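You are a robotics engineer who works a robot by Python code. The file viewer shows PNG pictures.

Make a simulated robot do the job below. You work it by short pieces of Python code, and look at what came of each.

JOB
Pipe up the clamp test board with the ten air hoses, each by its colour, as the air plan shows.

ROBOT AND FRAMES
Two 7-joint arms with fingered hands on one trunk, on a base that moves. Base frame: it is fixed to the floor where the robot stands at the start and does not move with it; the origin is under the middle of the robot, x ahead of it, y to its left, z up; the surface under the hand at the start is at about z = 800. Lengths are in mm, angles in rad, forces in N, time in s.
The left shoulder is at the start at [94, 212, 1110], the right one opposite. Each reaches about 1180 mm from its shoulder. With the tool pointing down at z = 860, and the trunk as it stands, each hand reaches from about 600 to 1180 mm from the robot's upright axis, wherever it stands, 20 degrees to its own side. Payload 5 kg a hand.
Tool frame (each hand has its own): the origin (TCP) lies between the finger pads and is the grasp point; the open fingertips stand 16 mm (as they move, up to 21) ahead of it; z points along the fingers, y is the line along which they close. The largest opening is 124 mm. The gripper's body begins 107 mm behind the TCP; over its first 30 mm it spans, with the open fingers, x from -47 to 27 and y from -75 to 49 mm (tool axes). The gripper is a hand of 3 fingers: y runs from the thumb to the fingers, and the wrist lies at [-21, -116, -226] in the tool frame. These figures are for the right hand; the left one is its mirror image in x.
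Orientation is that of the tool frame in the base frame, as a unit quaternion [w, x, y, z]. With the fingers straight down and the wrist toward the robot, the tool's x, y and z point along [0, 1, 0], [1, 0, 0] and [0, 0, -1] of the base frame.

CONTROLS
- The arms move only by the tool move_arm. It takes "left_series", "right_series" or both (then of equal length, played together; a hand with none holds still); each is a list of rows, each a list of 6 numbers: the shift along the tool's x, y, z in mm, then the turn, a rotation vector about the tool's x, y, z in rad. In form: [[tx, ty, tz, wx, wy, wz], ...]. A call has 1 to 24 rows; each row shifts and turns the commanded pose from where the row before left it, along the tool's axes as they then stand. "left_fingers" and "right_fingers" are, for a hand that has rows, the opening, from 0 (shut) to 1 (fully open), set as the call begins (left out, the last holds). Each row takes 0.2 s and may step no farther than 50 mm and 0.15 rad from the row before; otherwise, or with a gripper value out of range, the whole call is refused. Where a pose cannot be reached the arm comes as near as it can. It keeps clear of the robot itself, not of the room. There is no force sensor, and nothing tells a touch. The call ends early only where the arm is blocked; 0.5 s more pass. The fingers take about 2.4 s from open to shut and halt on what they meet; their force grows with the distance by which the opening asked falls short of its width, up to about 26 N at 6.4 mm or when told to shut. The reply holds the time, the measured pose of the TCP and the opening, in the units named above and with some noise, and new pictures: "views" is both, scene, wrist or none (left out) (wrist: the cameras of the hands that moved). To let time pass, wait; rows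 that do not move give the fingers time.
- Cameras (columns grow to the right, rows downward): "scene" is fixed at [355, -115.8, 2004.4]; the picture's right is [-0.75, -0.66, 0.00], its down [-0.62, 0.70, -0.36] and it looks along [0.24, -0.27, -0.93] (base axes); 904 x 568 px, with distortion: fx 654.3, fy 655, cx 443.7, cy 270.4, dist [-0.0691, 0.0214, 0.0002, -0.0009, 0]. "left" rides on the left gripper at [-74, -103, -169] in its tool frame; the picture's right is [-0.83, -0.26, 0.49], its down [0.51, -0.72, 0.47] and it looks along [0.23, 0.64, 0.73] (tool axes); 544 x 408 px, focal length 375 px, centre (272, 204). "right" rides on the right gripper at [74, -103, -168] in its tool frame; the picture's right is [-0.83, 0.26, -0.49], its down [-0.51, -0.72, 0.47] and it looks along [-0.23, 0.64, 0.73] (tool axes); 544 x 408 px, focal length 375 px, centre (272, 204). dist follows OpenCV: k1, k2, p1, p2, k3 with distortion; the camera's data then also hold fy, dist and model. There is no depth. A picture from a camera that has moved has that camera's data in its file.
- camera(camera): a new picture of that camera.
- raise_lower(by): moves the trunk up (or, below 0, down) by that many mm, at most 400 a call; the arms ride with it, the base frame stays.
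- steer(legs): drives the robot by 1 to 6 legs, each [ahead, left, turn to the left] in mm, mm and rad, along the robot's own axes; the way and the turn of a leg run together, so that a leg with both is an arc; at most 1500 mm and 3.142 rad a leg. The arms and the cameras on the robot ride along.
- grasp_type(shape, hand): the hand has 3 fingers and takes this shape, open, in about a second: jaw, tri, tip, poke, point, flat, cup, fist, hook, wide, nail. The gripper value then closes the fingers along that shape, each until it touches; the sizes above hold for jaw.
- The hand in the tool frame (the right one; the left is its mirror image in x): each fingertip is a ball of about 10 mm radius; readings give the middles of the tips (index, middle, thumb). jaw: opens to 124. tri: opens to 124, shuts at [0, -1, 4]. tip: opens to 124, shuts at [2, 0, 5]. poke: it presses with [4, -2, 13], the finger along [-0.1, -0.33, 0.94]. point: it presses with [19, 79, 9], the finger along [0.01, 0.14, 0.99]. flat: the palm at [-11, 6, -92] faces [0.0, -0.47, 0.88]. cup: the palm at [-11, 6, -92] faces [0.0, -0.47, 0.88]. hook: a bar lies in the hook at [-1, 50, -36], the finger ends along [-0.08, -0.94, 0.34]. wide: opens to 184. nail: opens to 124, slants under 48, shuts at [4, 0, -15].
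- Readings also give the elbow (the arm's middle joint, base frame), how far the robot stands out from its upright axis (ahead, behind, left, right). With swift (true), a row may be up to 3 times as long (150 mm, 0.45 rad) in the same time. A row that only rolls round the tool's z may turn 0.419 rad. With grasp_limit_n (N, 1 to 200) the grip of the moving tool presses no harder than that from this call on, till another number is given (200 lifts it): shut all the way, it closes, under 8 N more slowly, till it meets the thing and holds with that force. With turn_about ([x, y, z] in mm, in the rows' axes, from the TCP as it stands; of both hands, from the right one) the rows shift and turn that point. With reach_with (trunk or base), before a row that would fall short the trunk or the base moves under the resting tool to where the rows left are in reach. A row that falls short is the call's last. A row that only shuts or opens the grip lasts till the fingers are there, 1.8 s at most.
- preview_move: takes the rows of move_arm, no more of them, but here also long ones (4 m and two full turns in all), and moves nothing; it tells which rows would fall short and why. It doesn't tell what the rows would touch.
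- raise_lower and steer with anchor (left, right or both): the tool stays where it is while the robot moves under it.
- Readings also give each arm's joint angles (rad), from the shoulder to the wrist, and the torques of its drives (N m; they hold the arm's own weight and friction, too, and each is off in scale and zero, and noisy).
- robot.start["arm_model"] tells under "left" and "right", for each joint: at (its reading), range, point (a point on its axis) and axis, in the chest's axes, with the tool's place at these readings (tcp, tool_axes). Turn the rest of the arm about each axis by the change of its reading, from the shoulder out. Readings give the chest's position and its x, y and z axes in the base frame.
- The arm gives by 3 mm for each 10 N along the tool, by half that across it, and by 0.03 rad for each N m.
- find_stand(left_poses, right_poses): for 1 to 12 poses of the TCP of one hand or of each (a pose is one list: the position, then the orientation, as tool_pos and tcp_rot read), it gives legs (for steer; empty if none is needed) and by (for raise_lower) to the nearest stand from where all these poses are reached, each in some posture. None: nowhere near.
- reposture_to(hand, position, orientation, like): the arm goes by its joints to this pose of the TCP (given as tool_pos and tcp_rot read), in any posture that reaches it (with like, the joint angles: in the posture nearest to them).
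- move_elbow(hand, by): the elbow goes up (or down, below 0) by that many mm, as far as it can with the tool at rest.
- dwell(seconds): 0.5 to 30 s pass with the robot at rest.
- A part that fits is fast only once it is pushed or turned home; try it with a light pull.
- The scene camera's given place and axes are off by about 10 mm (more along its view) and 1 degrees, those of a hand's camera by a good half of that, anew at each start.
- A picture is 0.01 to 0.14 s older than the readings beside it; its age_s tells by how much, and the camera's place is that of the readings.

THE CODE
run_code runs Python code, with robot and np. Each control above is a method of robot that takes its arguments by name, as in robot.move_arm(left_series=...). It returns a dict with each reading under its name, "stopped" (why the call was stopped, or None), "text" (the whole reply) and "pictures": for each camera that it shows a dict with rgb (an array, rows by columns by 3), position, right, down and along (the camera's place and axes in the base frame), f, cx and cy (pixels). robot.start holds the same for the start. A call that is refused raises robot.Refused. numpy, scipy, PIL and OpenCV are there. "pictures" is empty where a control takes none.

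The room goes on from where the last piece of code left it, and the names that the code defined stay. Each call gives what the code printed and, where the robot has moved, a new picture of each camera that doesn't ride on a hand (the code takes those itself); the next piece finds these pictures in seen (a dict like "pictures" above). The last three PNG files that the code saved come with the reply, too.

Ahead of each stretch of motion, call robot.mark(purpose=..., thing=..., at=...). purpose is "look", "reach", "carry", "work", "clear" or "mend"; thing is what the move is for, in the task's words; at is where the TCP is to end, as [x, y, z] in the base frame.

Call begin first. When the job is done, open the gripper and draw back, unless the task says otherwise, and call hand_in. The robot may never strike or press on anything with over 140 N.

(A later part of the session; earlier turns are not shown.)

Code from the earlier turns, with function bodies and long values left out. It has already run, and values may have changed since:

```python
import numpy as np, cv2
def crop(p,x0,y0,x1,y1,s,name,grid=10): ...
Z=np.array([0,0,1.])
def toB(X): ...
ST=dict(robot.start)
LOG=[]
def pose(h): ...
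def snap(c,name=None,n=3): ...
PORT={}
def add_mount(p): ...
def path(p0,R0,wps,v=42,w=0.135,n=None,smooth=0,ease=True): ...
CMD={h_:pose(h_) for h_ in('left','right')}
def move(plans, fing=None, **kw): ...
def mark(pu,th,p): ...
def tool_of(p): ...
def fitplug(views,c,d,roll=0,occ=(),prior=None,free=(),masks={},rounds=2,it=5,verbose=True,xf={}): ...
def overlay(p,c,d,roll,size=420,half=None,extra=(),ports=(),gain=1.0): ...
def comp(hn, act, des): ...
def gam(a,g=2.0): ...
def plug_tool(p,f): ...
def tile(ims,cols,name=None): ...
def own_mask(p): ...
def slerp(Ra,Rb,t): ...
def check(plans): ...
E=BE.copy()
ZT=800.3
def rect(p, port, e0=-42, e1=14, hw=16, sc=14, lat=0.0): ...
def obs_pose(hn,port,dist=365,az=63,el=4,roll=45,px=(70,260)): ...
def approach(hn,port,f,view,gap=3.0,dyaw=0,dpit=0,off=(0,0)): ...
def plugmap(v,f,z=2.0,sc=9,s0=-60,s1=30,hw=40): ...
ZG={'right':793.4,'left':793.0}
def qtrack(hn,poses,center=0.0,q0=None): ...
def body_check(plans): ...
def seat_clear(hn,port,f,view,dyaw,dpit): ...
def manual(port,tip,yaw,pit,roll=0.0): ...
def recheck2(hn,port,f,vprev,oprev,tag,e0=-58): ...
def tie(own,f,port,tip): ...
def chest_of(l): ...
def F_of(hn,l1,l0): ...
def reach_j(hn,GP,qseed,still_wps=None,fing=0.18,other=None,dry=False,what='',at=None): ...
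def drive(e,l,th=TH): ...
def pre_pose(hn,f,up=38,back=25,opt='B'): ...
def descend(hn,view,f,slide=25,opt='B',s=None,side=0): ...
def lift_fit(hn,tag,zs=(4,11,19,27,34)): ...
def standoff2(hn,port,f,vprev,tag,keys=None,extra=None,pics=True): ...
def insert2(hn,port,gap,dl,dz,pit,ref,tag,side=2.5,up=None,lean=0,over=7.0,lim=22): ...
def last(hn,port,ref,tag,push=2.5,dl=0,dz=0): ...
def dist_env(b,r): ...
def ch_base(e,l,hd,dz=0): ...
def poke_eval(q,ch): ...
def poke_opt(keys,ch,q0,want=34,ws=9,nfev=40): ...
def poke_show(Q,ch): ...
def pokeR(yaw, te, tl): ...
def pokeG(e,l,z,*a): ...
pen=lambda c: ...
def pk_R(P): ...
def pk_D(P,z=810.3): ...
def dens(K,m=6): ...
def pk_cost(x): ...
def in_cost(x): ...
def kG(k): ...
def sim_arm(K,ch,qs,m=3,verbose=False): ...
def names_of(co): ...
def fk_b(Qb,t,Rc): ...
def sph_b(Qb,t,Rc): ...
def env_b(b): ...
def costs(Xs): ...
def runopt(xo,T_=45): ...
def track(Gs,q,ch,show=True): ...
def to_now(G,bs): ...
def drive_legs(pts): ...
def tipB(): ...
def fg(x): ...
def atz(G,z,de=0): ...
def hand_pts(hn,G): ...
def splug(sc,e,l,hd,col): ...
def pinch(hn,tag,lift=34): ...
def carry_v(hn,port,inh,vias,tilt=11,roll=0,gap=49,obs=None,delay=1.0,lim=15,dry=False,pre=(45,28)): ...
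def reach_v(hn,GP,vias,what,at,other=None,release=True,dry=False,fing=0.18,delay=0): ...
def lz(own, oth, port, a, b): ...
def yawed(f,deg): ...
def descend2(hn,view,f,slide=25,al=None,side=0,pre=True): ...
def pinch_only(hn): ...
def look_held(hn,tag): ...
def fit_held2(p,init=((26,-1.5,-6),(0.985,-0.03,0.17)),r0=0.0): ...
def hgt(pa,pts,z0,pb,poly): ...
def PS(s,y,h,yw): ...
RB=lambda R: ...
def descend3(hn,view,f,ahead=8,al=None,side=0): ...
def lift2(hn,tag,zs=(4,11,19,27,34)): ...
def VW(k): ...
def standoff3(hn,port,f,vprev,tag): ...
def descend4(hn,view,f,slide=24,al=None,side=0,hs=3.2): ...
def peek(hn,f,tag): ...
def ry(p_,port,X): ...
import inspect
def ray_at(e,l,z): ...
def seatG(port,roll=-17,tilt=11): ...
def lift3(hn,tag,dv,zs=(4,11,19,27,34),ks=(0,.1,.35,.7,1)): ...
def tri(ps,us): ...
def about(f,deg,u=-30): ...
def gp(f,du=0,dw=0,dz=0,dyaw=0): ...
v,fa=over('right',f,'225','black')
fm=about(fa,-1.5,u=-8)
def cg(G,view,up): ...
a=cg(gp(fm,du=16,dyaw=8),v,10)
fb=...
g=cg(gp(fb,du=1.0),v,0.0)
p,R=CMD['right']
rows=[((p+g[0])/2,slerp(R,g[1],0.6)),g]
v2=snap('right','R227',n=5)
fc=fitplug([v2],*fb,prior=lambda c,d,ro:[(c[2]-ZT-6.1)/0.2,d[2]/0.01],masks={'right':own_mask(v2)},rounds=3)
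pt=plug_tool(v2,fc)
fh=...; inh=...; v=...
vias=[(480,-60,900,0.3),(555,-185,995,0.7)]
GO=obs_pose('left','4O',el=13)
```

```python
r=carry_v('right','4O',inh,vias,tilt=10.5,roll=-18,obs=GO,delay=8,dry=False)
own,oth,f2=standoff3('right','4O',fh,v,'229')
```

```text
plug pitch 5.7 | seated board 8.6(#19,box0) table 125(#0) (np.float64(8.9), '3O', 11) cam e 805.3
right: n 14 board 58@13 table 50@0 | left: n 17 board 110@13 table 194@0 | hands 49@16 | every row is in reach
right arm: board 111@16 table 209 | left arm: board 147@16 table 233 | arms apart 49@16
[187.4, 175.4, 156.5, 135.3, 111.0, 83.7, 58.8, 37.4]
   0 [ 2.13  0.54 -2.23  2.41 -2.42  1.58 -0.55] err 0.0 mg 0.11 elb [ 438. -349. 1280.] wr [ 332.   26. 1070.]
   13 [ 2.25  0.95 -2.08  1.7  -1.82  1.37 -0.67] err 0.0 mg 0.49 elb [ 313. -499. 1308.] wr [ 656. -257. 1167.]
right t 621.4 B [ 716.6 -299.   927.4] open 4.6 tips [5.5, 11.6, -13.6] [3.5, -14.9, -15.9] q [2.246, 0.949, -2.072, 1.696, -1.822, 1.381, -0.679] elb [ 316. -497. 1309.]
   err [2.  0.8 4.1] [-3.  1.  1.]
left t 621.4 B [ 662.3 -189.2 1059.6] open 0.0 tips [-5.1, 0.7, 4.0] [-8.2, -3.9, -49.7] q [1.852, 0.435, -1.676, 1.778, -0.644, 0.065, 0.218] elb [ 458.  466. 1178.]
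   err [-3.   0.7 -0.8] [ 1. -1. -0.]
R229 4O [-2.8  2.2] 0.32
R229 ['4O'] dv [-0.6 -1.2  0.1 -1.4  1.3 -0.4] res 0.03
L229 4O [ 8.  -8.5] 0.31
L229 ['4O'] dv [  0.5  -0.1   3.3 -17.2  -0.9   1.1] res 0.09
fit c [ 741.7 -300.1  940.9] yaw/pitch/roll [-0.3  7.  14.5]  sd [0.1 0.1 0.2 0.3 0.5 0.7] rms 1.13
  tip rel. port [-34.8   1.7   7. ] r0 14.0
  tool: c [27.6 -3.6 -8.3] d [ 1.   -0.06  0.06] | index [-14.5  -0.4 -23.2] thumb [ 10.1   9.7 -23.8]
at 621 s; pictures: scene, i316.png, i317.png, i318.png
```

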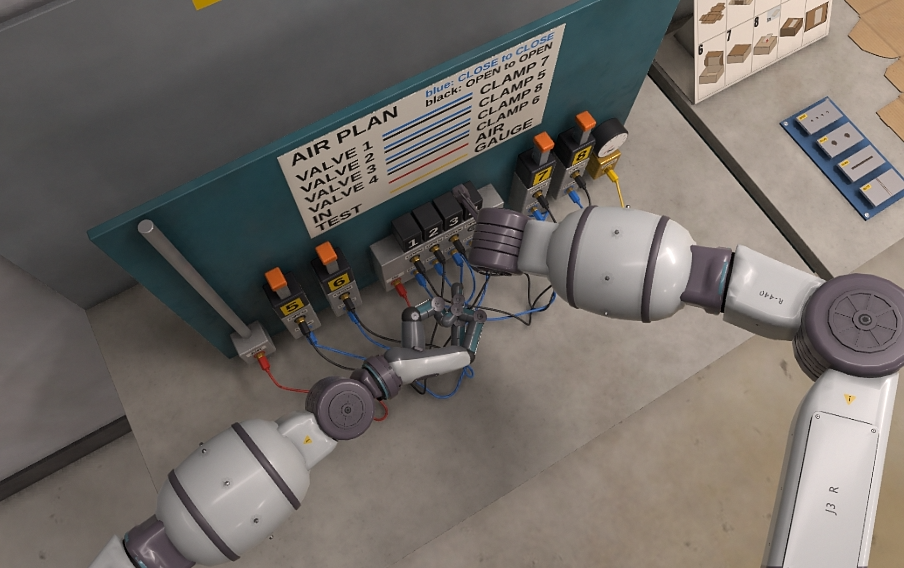

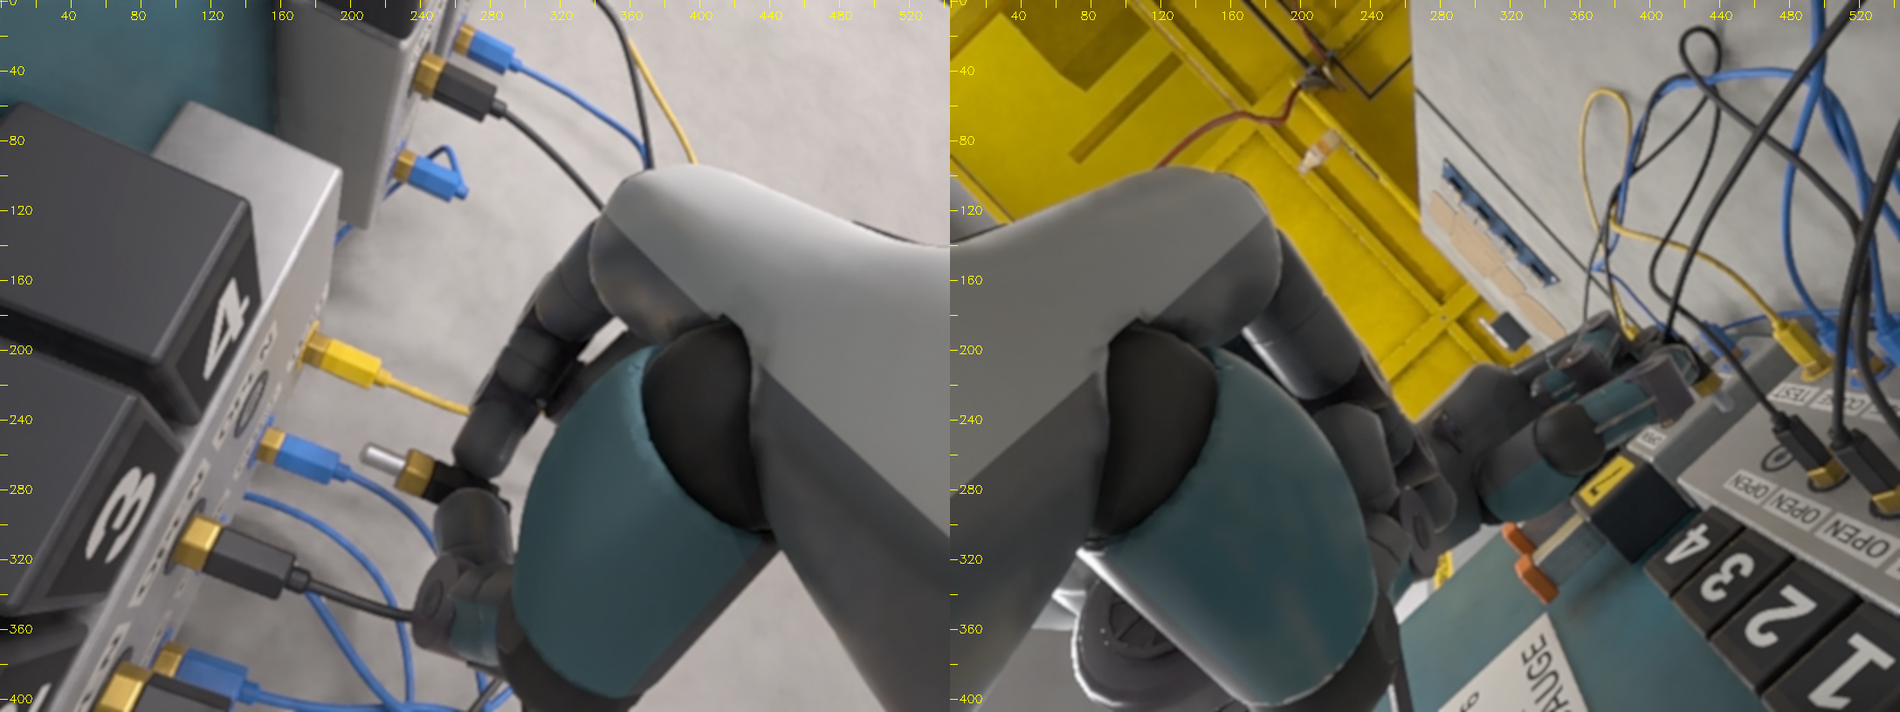

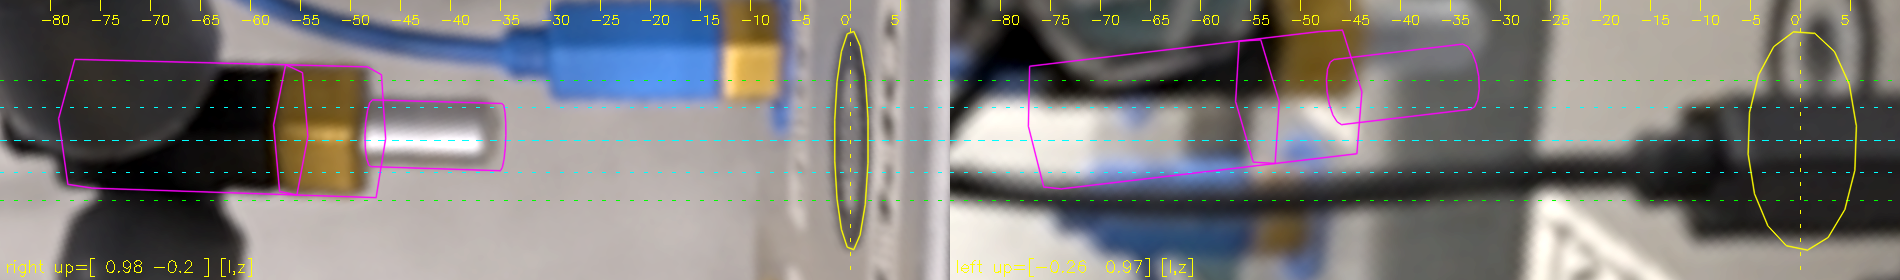

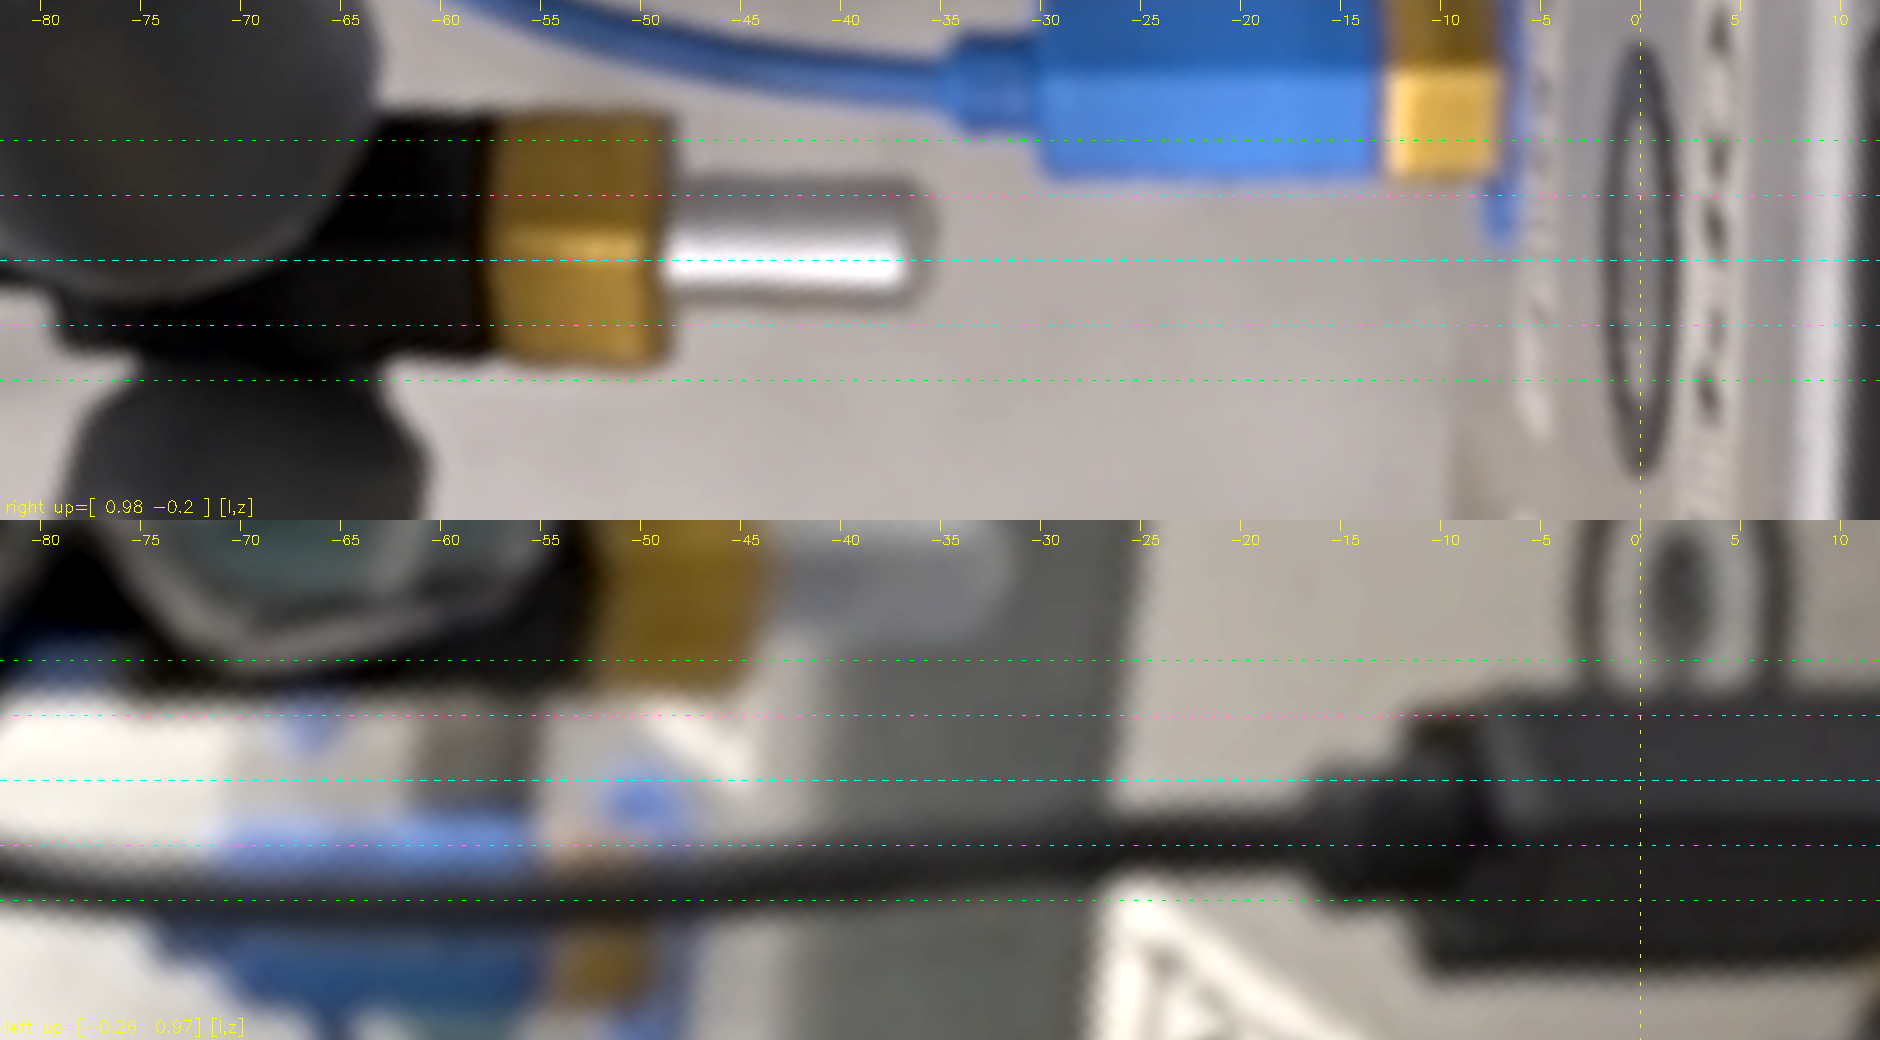

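```python
oth['dv']=np.zeros(6)
tile([rect(own,'4O',-82,12,13,20),rect(oth,'4O',-82,12,13,20)],1)
```

```text
at 621 s; pictures: i319.png
```

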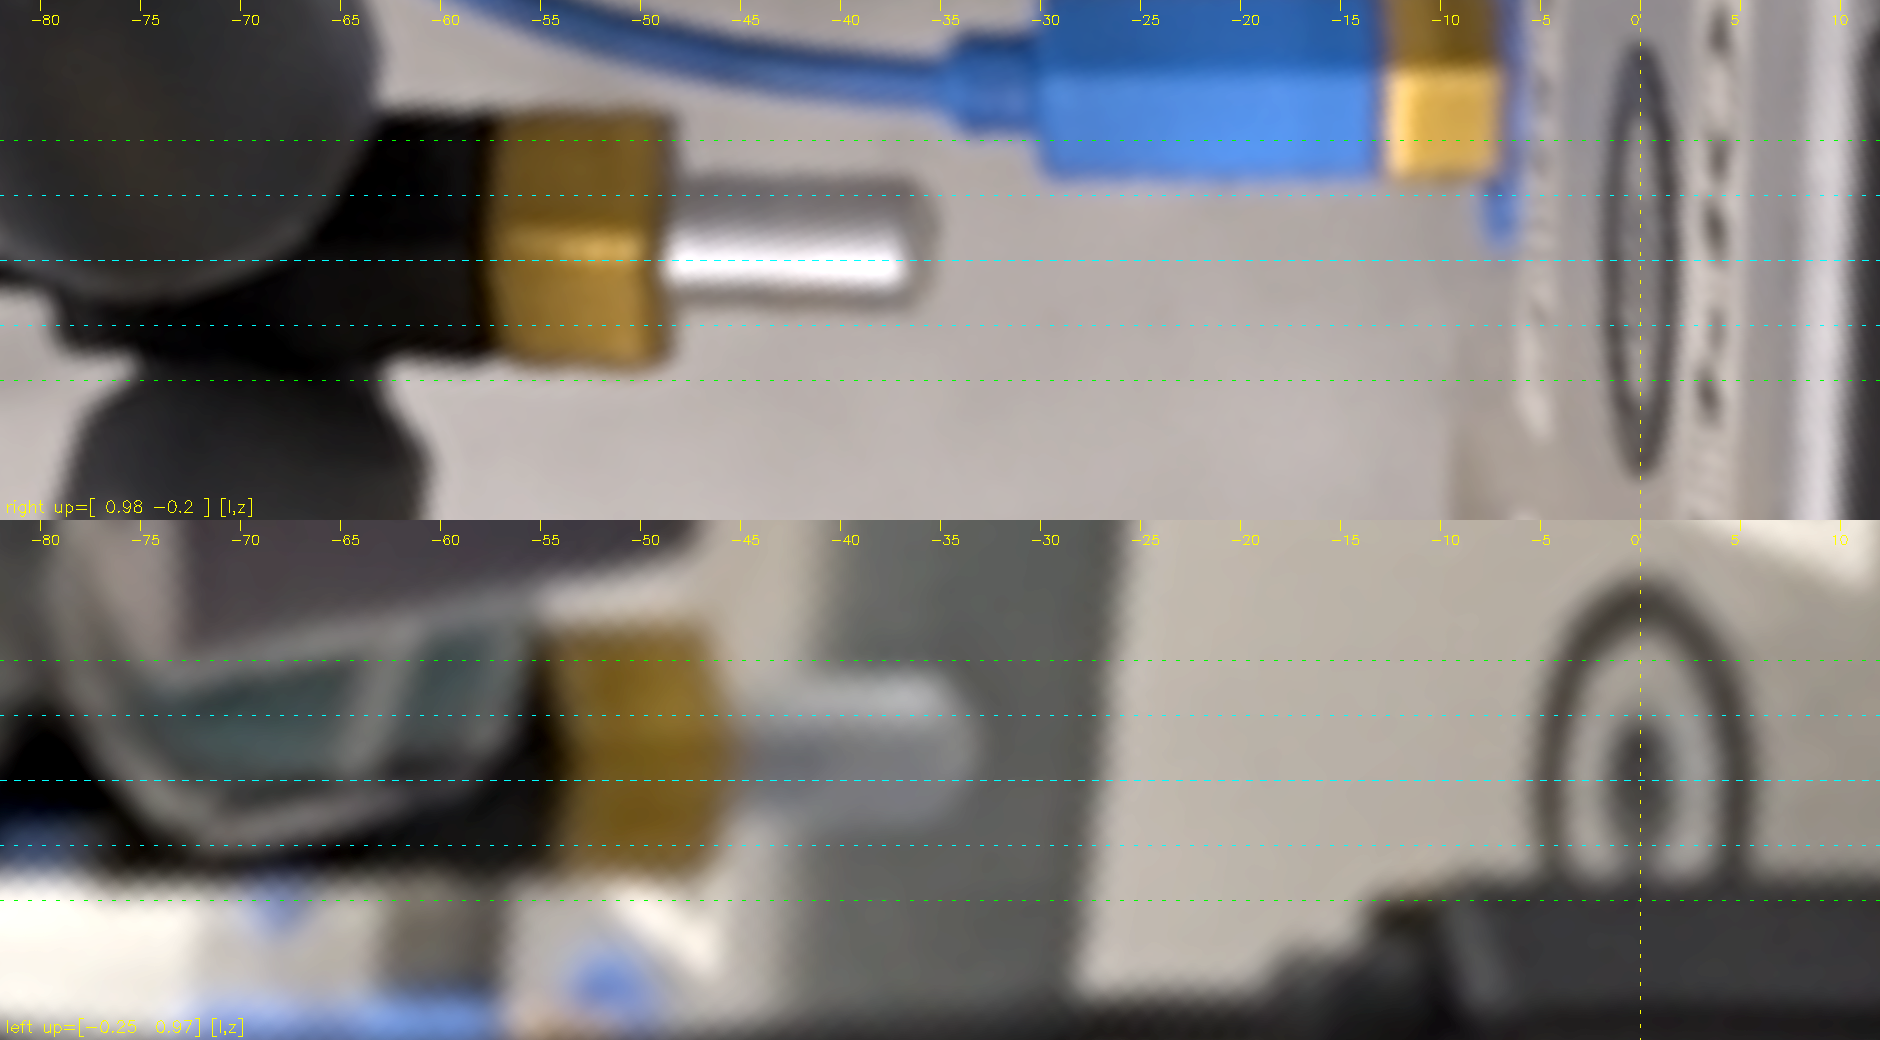

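```python
l_,z_=lz(own,oth,'4O',0.92,2.25)
for pit0 in (0,3,6):
    f0=manual('4O',(-35.0,l_,z_-0.5),0,pit0,f2[2])
    f3=fitplug([own,oth],*f0,masks={'right':own_mask(own)},rounds=3)
tile([overlay(own,*f3,size=800,half=40,gain=1.3),overlay(oth,*f3,size=800,half=24,gain=1.6)],2)
```

```text
(views, c, d, roll=0, occ=(), prior=None, free=(), masks={}, rounds=2, it=5, verbose=True, xf={})
l,z [1.48 2.71]
fit c [ 740.8 -300.9  937.2] yaw/pitch/roll [-1.6  1.2 13.6]  sd [0.1 0.1 0.1 0.2 0.3 0.9] rms 1.05
fit c [ 740.8 -300.8  937.3] yaw/pitch/roll [-1.6  1.3 13.8]  sd [0.1 0.1 0.1 0.2 0.3 0.9] rms 1.05
fit c [ 740.8 -300.8  937.3] yaw/pitch/roll [-1.5  1.6 13.8]  sd [0.1 0.1 0.1 0.3 0.3 0.9] rms 1.05
at 621 s; pictures: i320.png
```

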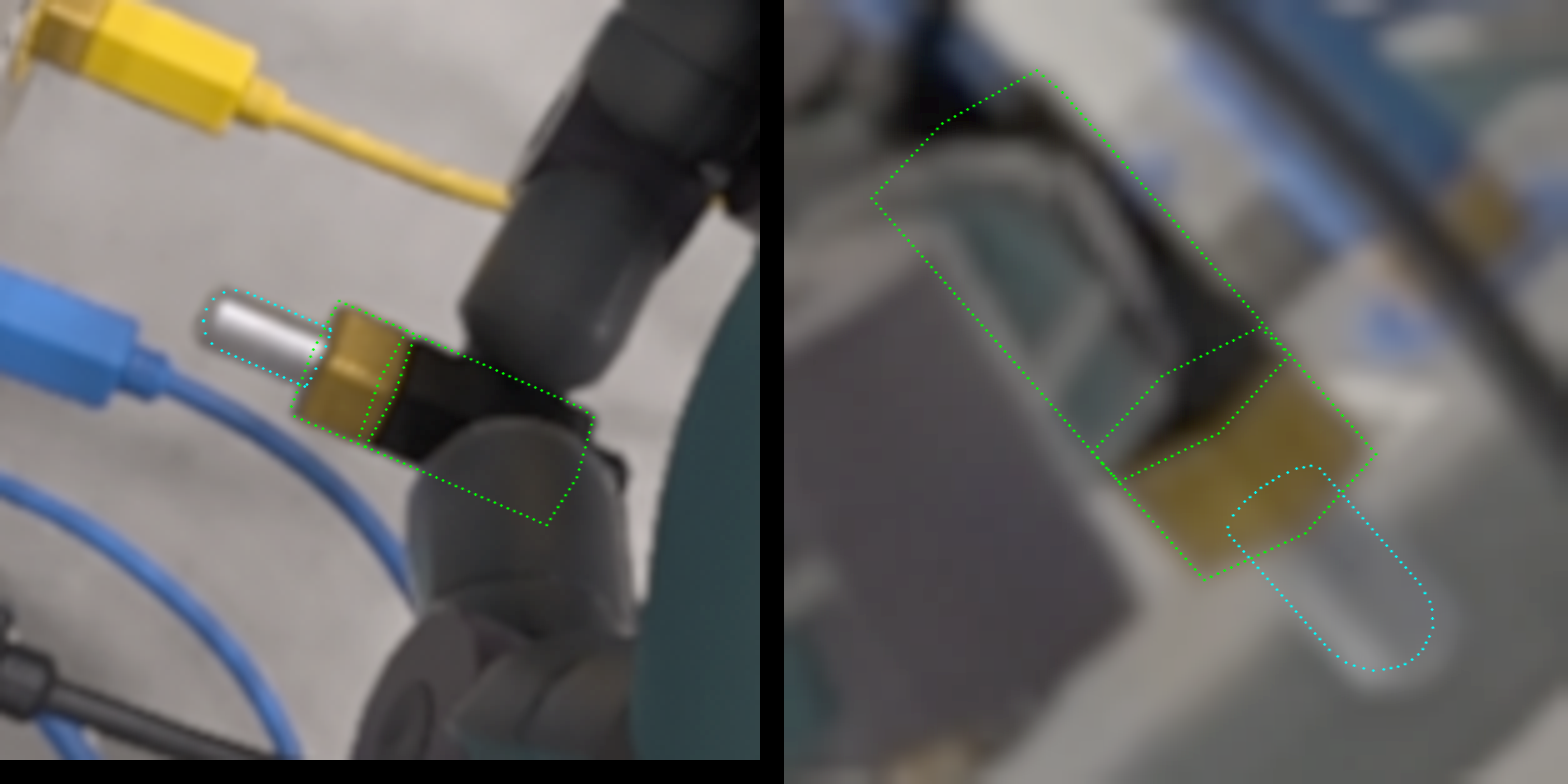

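```python
f2=manual('4O',(-35.3,1.25,2.6),-1.6,1.3,f3[2])
seat_clear('right','4O',f2,own,-0.5,1.7)
approach('right','4O',f2,own,gap=6,dyaw=-0.5,dpit=1.7,off=(0,-0.2))
own2,oth2,fb=recheck2('right','4O',f2,own,oth,'230');oth2['mate']=own2
```

```text
seated: board 12.5(#11,box1) table 124(#0) (np.float64(8.3), '3O', 11) cam e 800.3
right t 622.6 B [ 745.3 -300.7  921.3] open 4.6 tips [5.5, 11.6, -13.6] [3.5, -14.9, -15.9] q [2.217, 0.913, -2.058, 1.627, -1.838, 1.347, -0.686] elb [ 328. -486. 1304.]
   err [1.1 0.  1.9] [-5.  1. -0.]
  by readings [-4.9 -1.8  0.6]
  watcher shift [-0.    0.39] 1891 hand de,dz [-0.4  0.7] corr 0.45
  ring edge-on e,y,contrast [ 1.8  -1.2   0.51]
at 623 s; pictures: scene, i321.png
```

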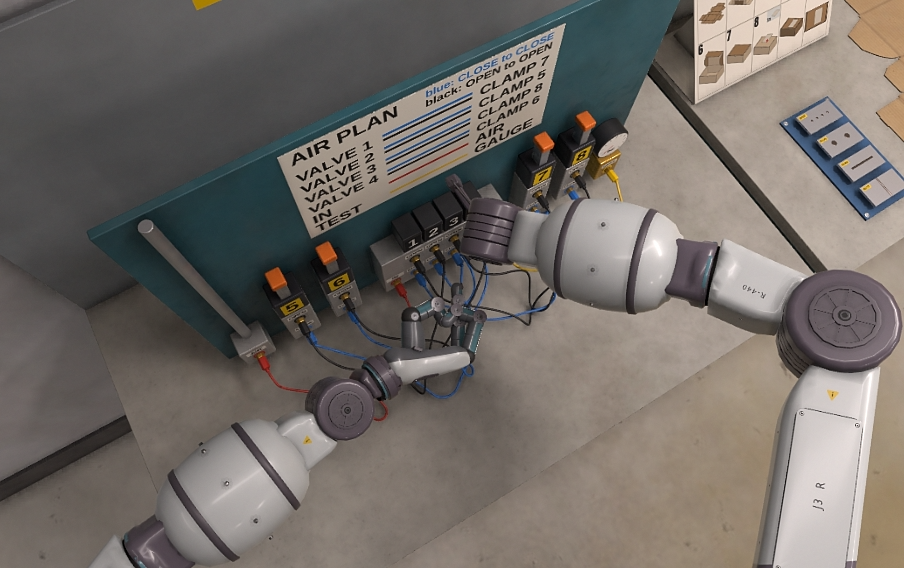

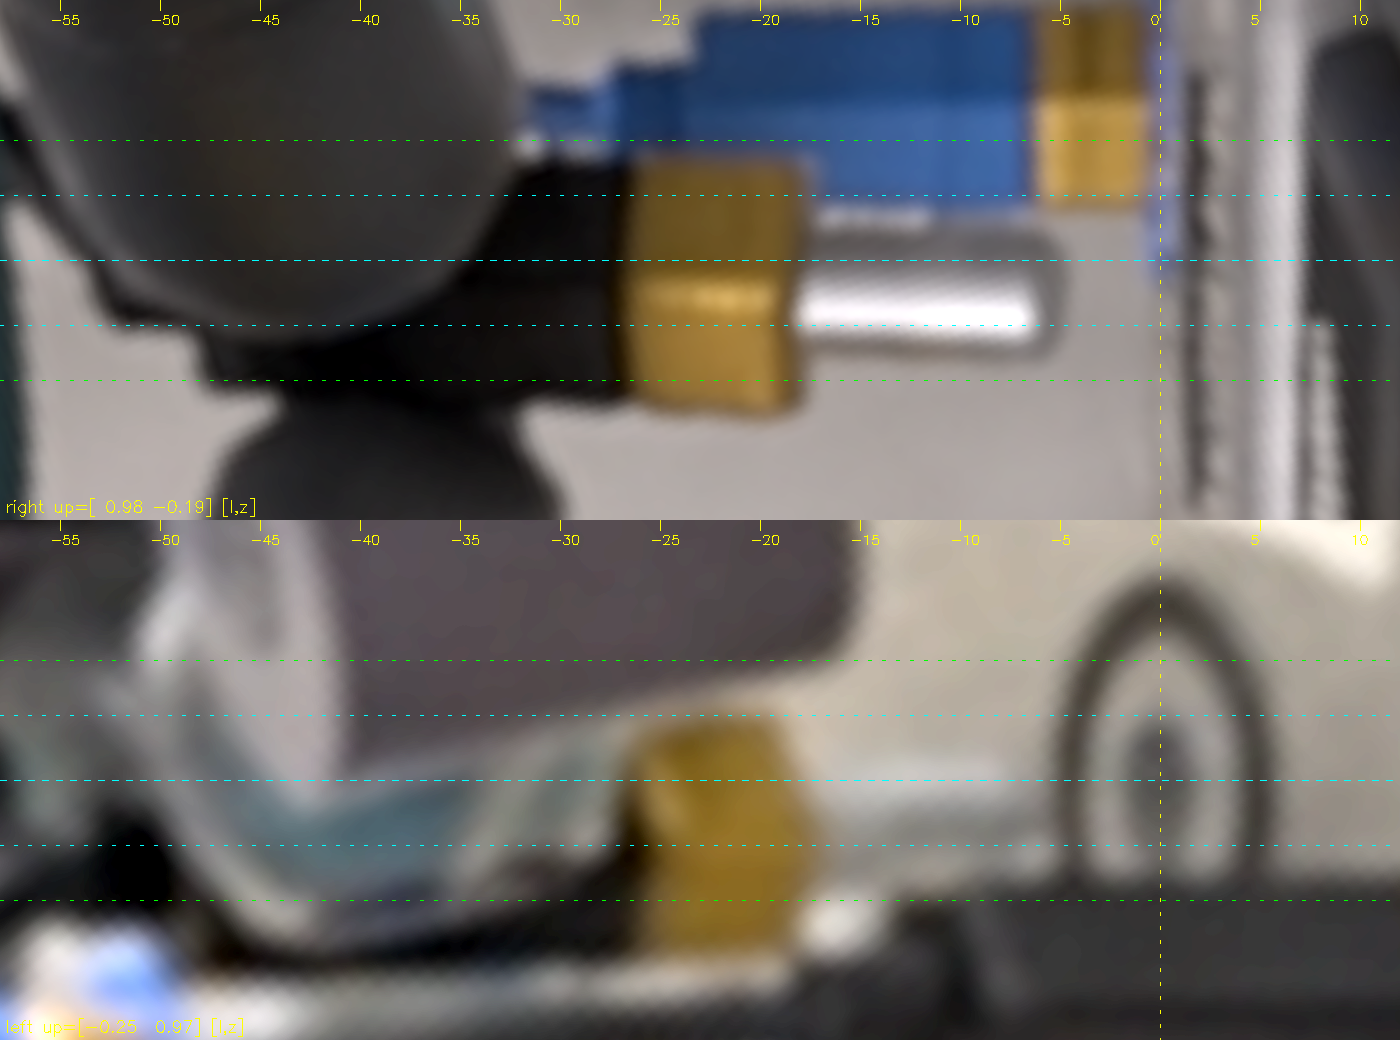

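```python
l_,z_=lz(own2,oth2,'4O',-0.07,-1.35)
f4=fitplug([own2,oth2],fb[0]-Z*2,fb[1],fb[2],masks={'right':own_mask(own2)},rounds=3)
print(toB(f4[0]+f4[1]*12.7-PORT['4O']).round(2))
tile([overlay(own2,*f4,size=800,half=40,gain=1.3),overlay(oth2,*f4,size=800,half=24,gain=1.3)],2)
```

```text
l,z [-0.35 -1.49]
fit c [ 770.9 -303.3  932.2] yaw/pitch/roll [ 2.8  4.7 14.4]  sd [0.1 0.  0.1 0.3 0.4 0.8] rms 1.38
[-5.55 -0.74 -2.23]
at 623 s; pictures: i322.png
```

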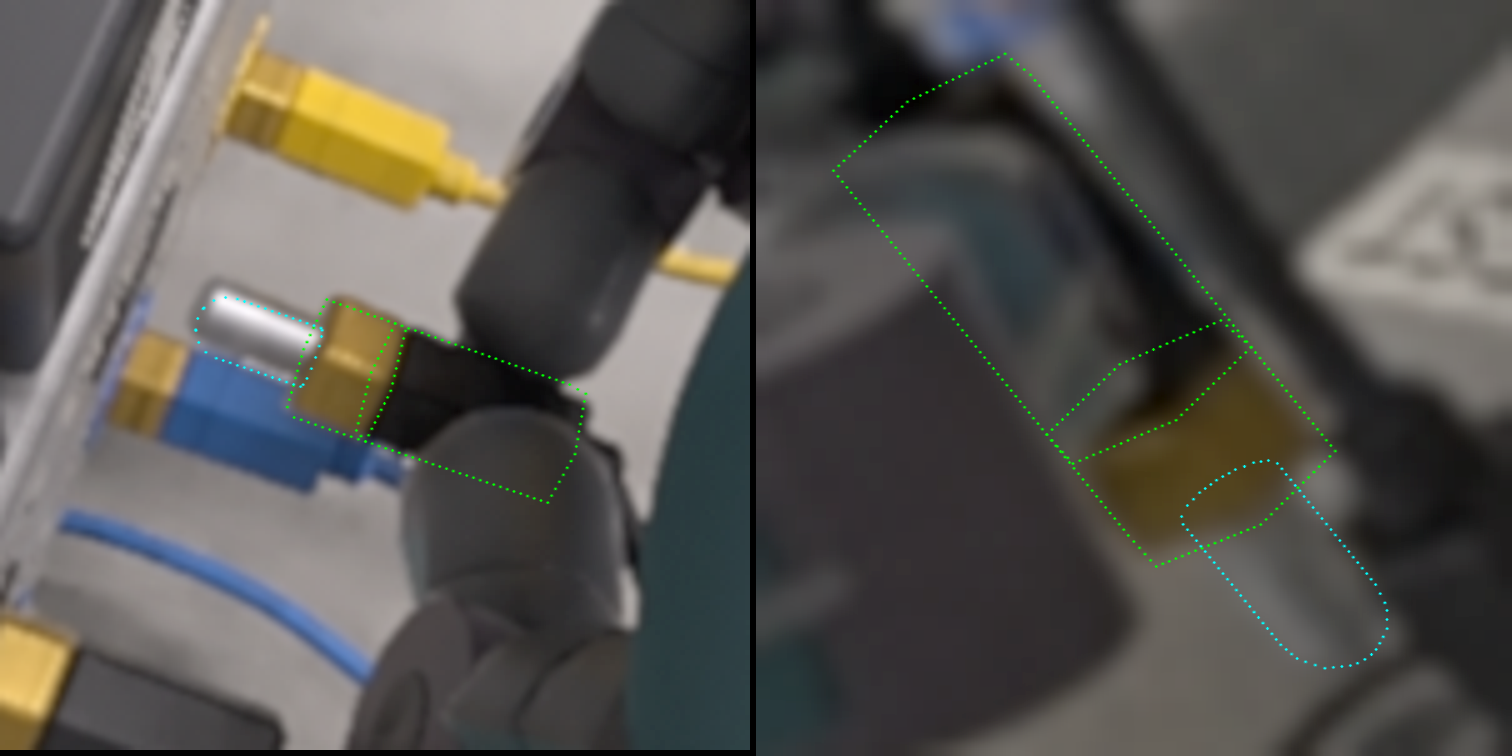

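```python
insert2('right','4O',6.3,0.6,1.2,3.0,oth2,'231',side=2.2,over=9)
```

```text
right t 623.7 B [ 756.1 -298.7  922.5] open 3.8 tips [5.5, 11.6, -13.6] [3.5, -14.9, -15.9] q [2.21, 0.894, -2.051, 1.592, -1.829, 1.346, -0.698] elb [ 334. -478. 1304.]
   err [0.1 0.6 1.6] [-5.  1. -0.]
hand pushes with [2.1 2.2 1.4] res [-0.3 -0.3 -0.   1.1  0.   0.4  1.5] | full [5.  0.7 1.4] [0.4  0.68 0.09]
right t 625.2 B [ 768.8 -299.9  924. ] open 3.1 tips [8.7, 11.7, -14.5] [-1.7, -14.5, -16.8] q [2.255, 0.866, -2.086, 1.557, -1.794, 1.333, -0.712] elb [ 347. -471. 1304.]
   err [-4.4 -2.   2.1] [-7. -1. -5.]
hand pushes with [18.2  5.9  1.5] res [-1.7 -0.2  1.7  1.5  0.1  0.8  2.4] | full [21.2  3.3  1.7] [0.68 0.66 0.26]
  camera e 804.8
at 625 s; pictures: scene, i323.png
```

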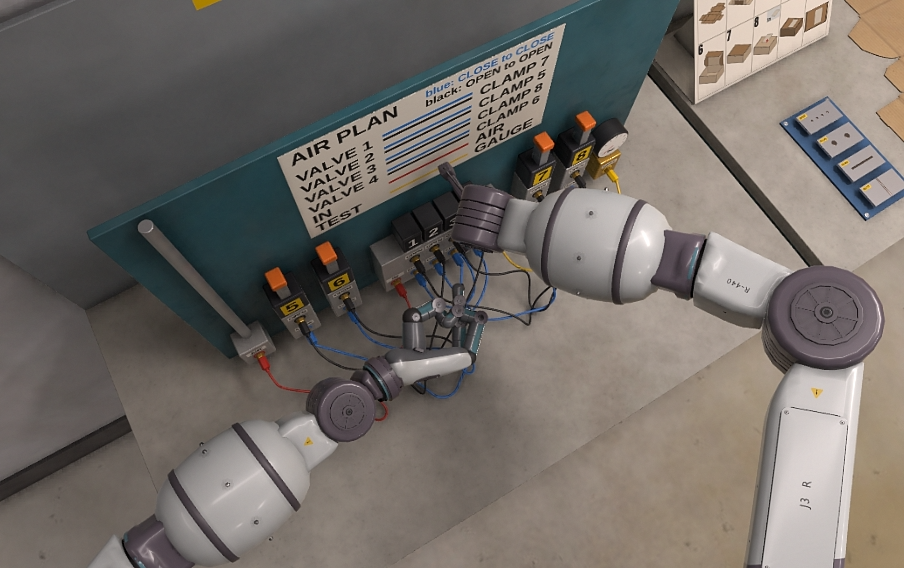

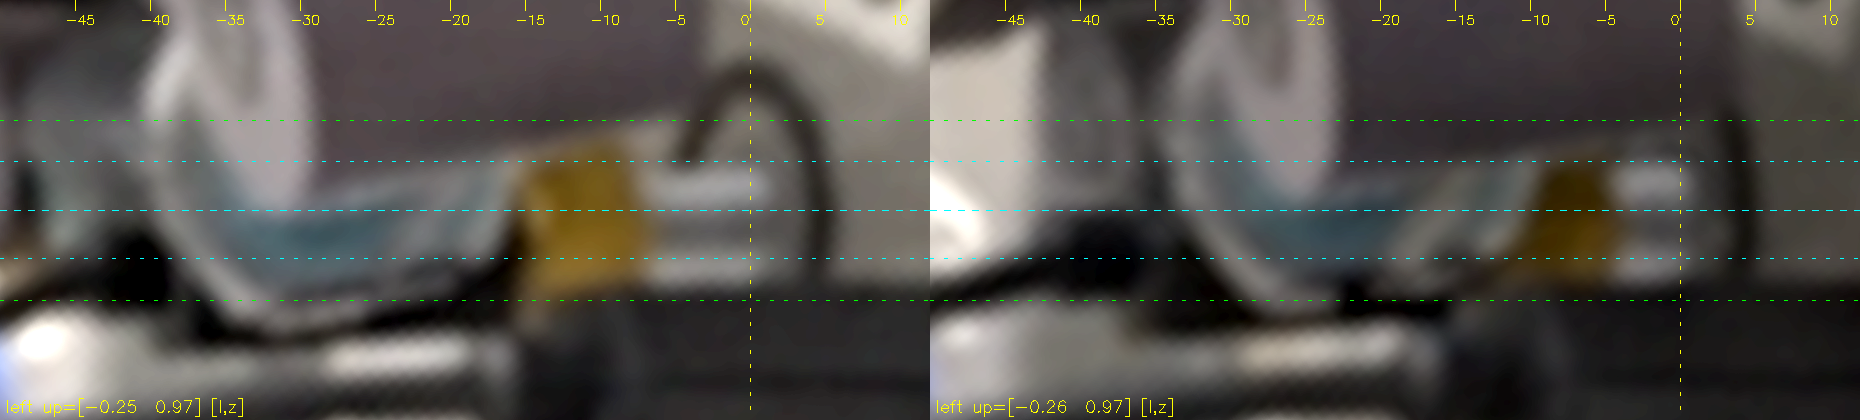

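```python
vo=snap('right','R232',n=5);vo['dv']=own['dv'].copy();vl=snap('left','L232',n=7);vl['dv']=oth2['dv'].copy() if 'dv' in oth2 else np.zeros(6)
tile([rect(vo,'4O',-58,12,20,16),rect(vl,'4O',-58,12,20,16)],1)
tile([gam(crop(vo,150,170,370,390,4,None,10),1.5),gam(crop(vl,370,170,520,320,6,None,10),1.5)],2)
p,R=pose('right');print([toB(p+R@np.array(t)-PORT['4O']).round(1) for t in ST['right_fingertips']],toB(CMD['right'][0]))
print(type(LOG[-1]),LOG[-1].keys() if isinstance(LOG[-1],dict) else '')
```

```text
[array([-15.1, -14.2,   0.2]), array([-47.7, -15.4,  52.5]), array([-25. ,  11. ,   8.3])] [ 773.18 -297.9   921.87]
<class 'dict'> dict_keys(['stopped', 'time', 'left_tool_pos', 'left_tcp_rot', 'left_opening', 'left_shape', 'left_fingertips', 'left_joint angles', 'left_joint torques', 'left_elbow', 'right_tool_pos', 'right_tcp_rot', 'right_opening', 'right_shape', 'right_fingertips', 'right_joint angles', 'right_joint torques', 'right_elbow', "right joints allow a turn about the tool's z of", 'trunk travel left (down, up)', 'robot x, y, heading', 'stands out', 'chest position', 'chest axes'])
at 625 s; pictures: i324.png, i325.png
```

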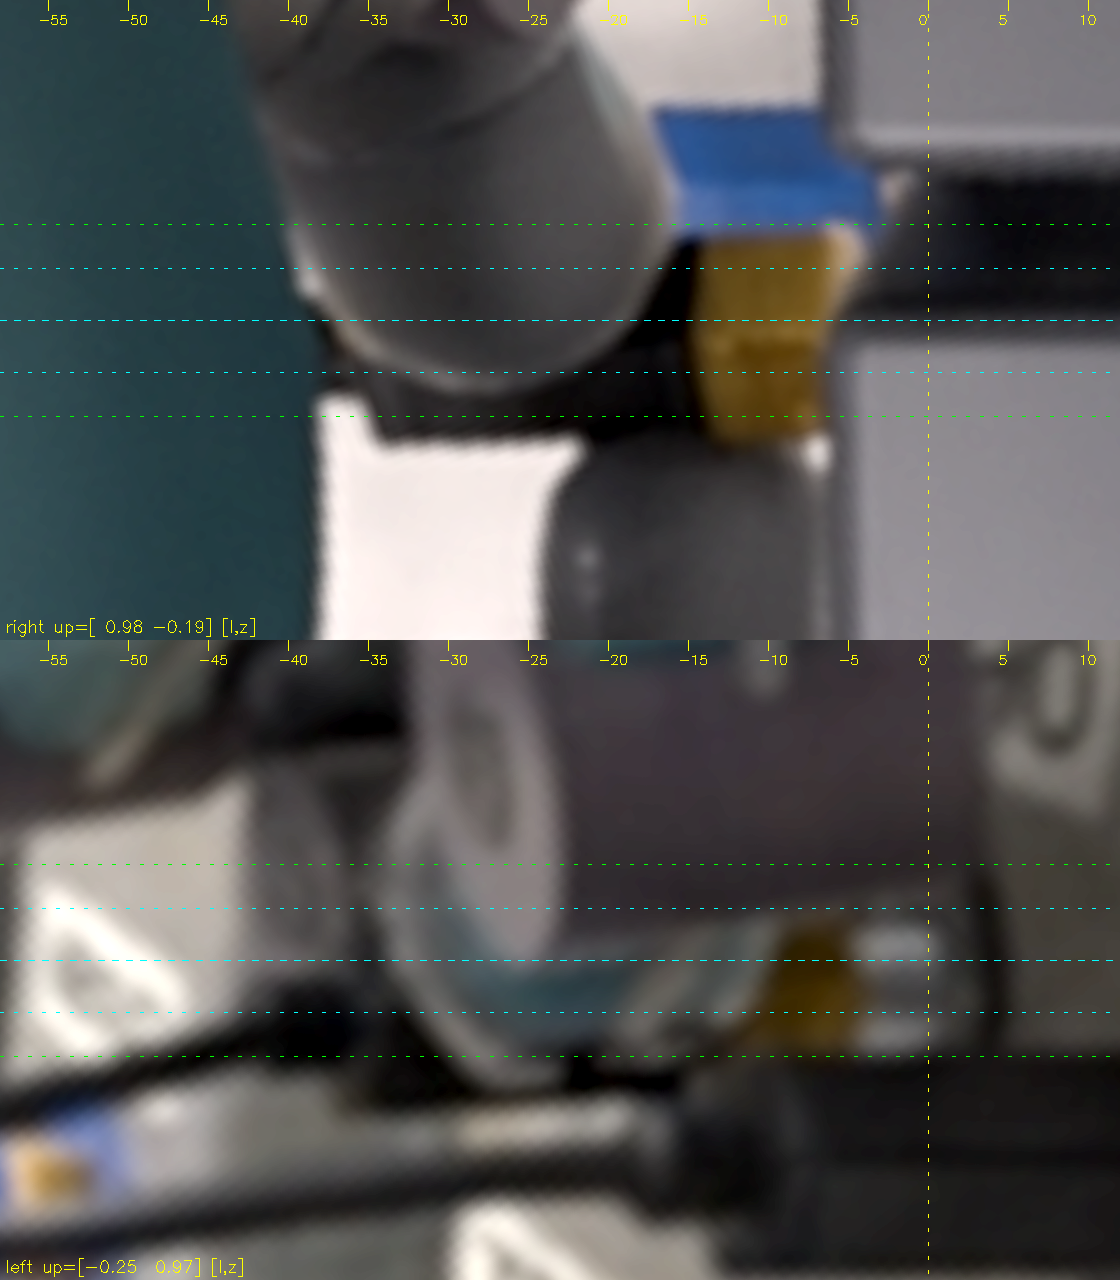

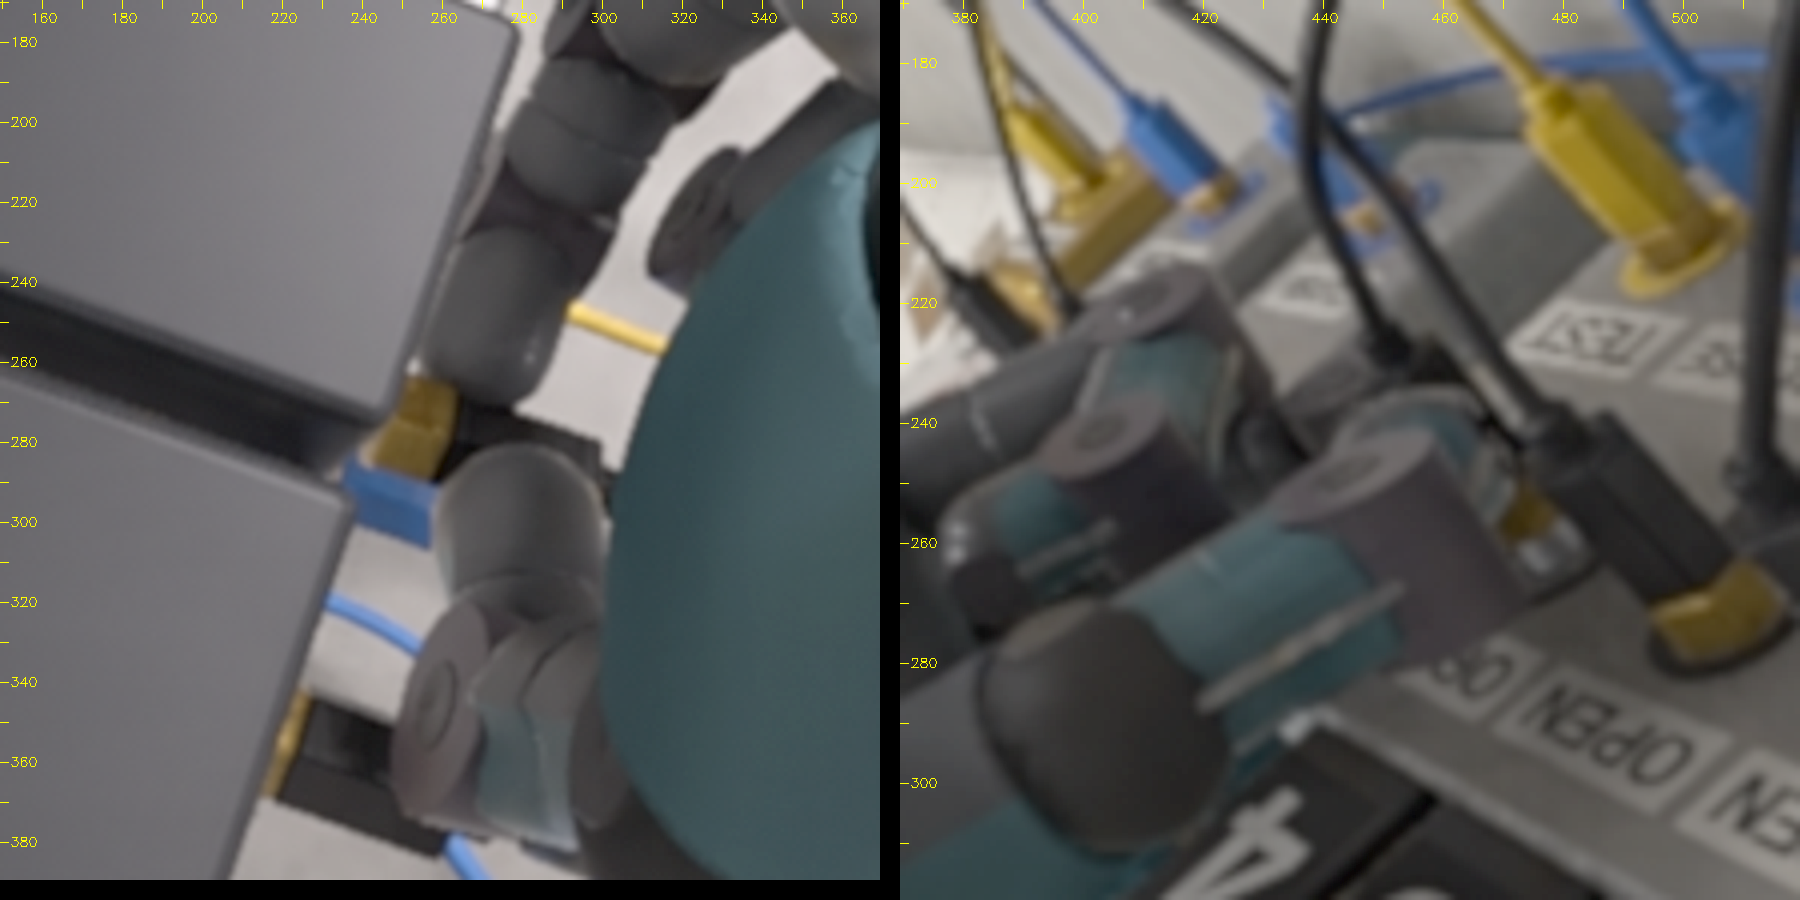

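```python
from scipy.spatial.transform import Rotation as Rot
def Rq(q): return Rot.from_quat([q[1],q[2],q[3],q[0]]).as_matrix()
for i,g in enumerate(LOG):
    p=np.array(g['right_tool_pos']);b=toB(p-PORT['2O'])
    if abs(b[1])<12 and b[0]>-60 and abs(b[2]+10)<14:
        R=Rq(g['right_tcp_rot']);t=[toB(p+R@np.array(x)-PORT['2O']).round(1).tolist() for x in g['right_fingertips']]
        print(i,round(g['time'],1),'tcp',b.round(1),'open',g['right_opening'],'idx',t[0],'thumb',t[2],'x',toB(R[:,0]).round(2),'z',toB(R[:,2]).round(2))
p,R=pose('right');print('now',toB(p-PORT['4O']).round(1),toB(R[:,0]).round(2),toB(R[:,2]).round(2),toB(CMD['right'][0]-PORT['4O']).round(1))
```

```text
245 512.0 tcp [-39.8   1.2 -13.1] open 3.9 idx [-37.3, -14.5, -1.7] thumb [-39.8, 10.2, 6.6] x [ 0.97 -0.09  0.21] z [ 0.22  0.3  -0.93]
246 513.2 tcp [-32.2   1.9 -12.3] open 3.3 idx [-29.8, -13.8, -0.9] thumb [-32.3, 10.9, 7.4] x [ 0.97 -0.09  0.21] z [ 0.22  0.3  -0.93]
247 514.6 tcp [-20.2  -0.1 -11.2] open 2.4 idx [-15.7, -14.9, 0.1] thumb [-26.0, 8.4, 8.9] x [ 0.97 -0.09  0.2 ] z [ 0.22  0.3  -0.93]
248 515.2 tcp [-19.3   1.6 -11.3] open 2.5 idx [-14.3, -13.6, -1.3] thumb [-24.1, 9.6, 8.5] x [ 0.97 -0.09  0.21] z [ 0.22  0.3  -0.93]
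249 516.4 tcp [-24.    2.1  -9.8] open 4.0 idx [-21.6, -13.1, 0.9] thumb [-25.7, 12.5, 10.1] x [ 0.97 -0.09  0.21] z [ 0.23  0.3  -0.93]
250 517.2 tcp [-26.6   4.  -10.2] open 4.0 idx [-23.8, -12.2, 1.2] thumb [-27.8, 13.3, 9.8] x [ 0.97 -0.09  0.21] z [ 0.23  0.3  -0.93]
251 518.1 tcp [-28.3   2.3 -10.9] open 3.2 idx [-24.3, -12.9, -0.1] thumb [-29.7, 10.3, 9.2] x [ 0.97 -0.09  0.2 ] z [ 0.22  0.3  -0.93]
252 519.4 tcp [-21.2   0.6 -10. ] open 2.3 idx [-17.5, -15.7, -0.3] thumb [-27.8, 7.6, 9.3] x [ 0.97 -0.09  0.21] z [ 0.22  0.3  -0.93]
253 520.6 tcp [-16.9   3.9 -10.3] open 3.7 idx [-11.4, -11.9, -0.6] thumb [-21.8, 11.6, 9.2] x [ 0.97 -0.1   0.2 ] z [ 0.22  0.3  -0.93]
254 521.5 tcp [-16.7   4.  -10. ] open 3.7 idx [-12.3, -12.2, 0.1] thumb [-19.0, 12.7, 10.2] x [ 0.97 -0.09  0.21] z [ 0.23  0.3  -0.93]
255 523.7 tcp [-26.3   2.8 -14. ] open 17.1 idx [-25.0, -20.5, -5.3] thumb [-27.2, 15.5, 8.5] x [ 0.97 -0.09  0.21] z [ 0.23  0.3  -0.93]
256 525.1 tcp [-25.5   3.5 -11.5] open 9.0 idx [-23.3, -14.4, 0.2] thumb [-26.2, 12.9, 9.5] x [ 0.97 -0.09  0.21] z [ 0.23  0.3  -0.93]
257 526.2 tcp [-16.5   3.5 -12.4] open 9.0 idx [-14.4, -14.5, -0.7] thumb [-18.3, 11.7, 8.6] x [ 0.97 -0.09  0.21] z [ 0.22  0.3  -0.93]
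258 527.7 tcp [-47.9   1.5 -11.4] open 14.3 idx [-46.6, -20.2, -3.0] thumb [-48.1, 13.7, 9.9] x [ 0.97 -0.09  0.21] z [ 0.23  0.3  -0.93]
259 529.4 tcp [-47.7   1.6 -11.5] open 0.1 idx [-44.8, -10.5, -0.4] thumb [-49.9, 3.8, 6.2] x [ 0.97 -0.08  0.21] z [ 0.22  0.3  -0.93]
260 530.5 tcp [-40.2   0.4 -12.3] open 0.1 idx [-37.9, -10.2, -0.2] thumb [-43.5, 2.7, 4.9] x [ 0.97 -0.08  0.21] z [ 0.22  0.3  -0.93]
261 531.0 tcp [-39.6   0.1 -12.5] open 0.1 idx [-37.4, -10.4, -0.4] thumb [-44.3, 3.7, 4.6] x [ 0.97 -0.08  0.21] z [ 0.22  0.3  -0.93]
now [-20.2   2.  -11.4] [ 0.98 -0.09  0.19] [ 0.21  0.29 -0.93] [-15.9   4.  -13.6]
at 625 s; pictures: none, as the robot has not moved
```

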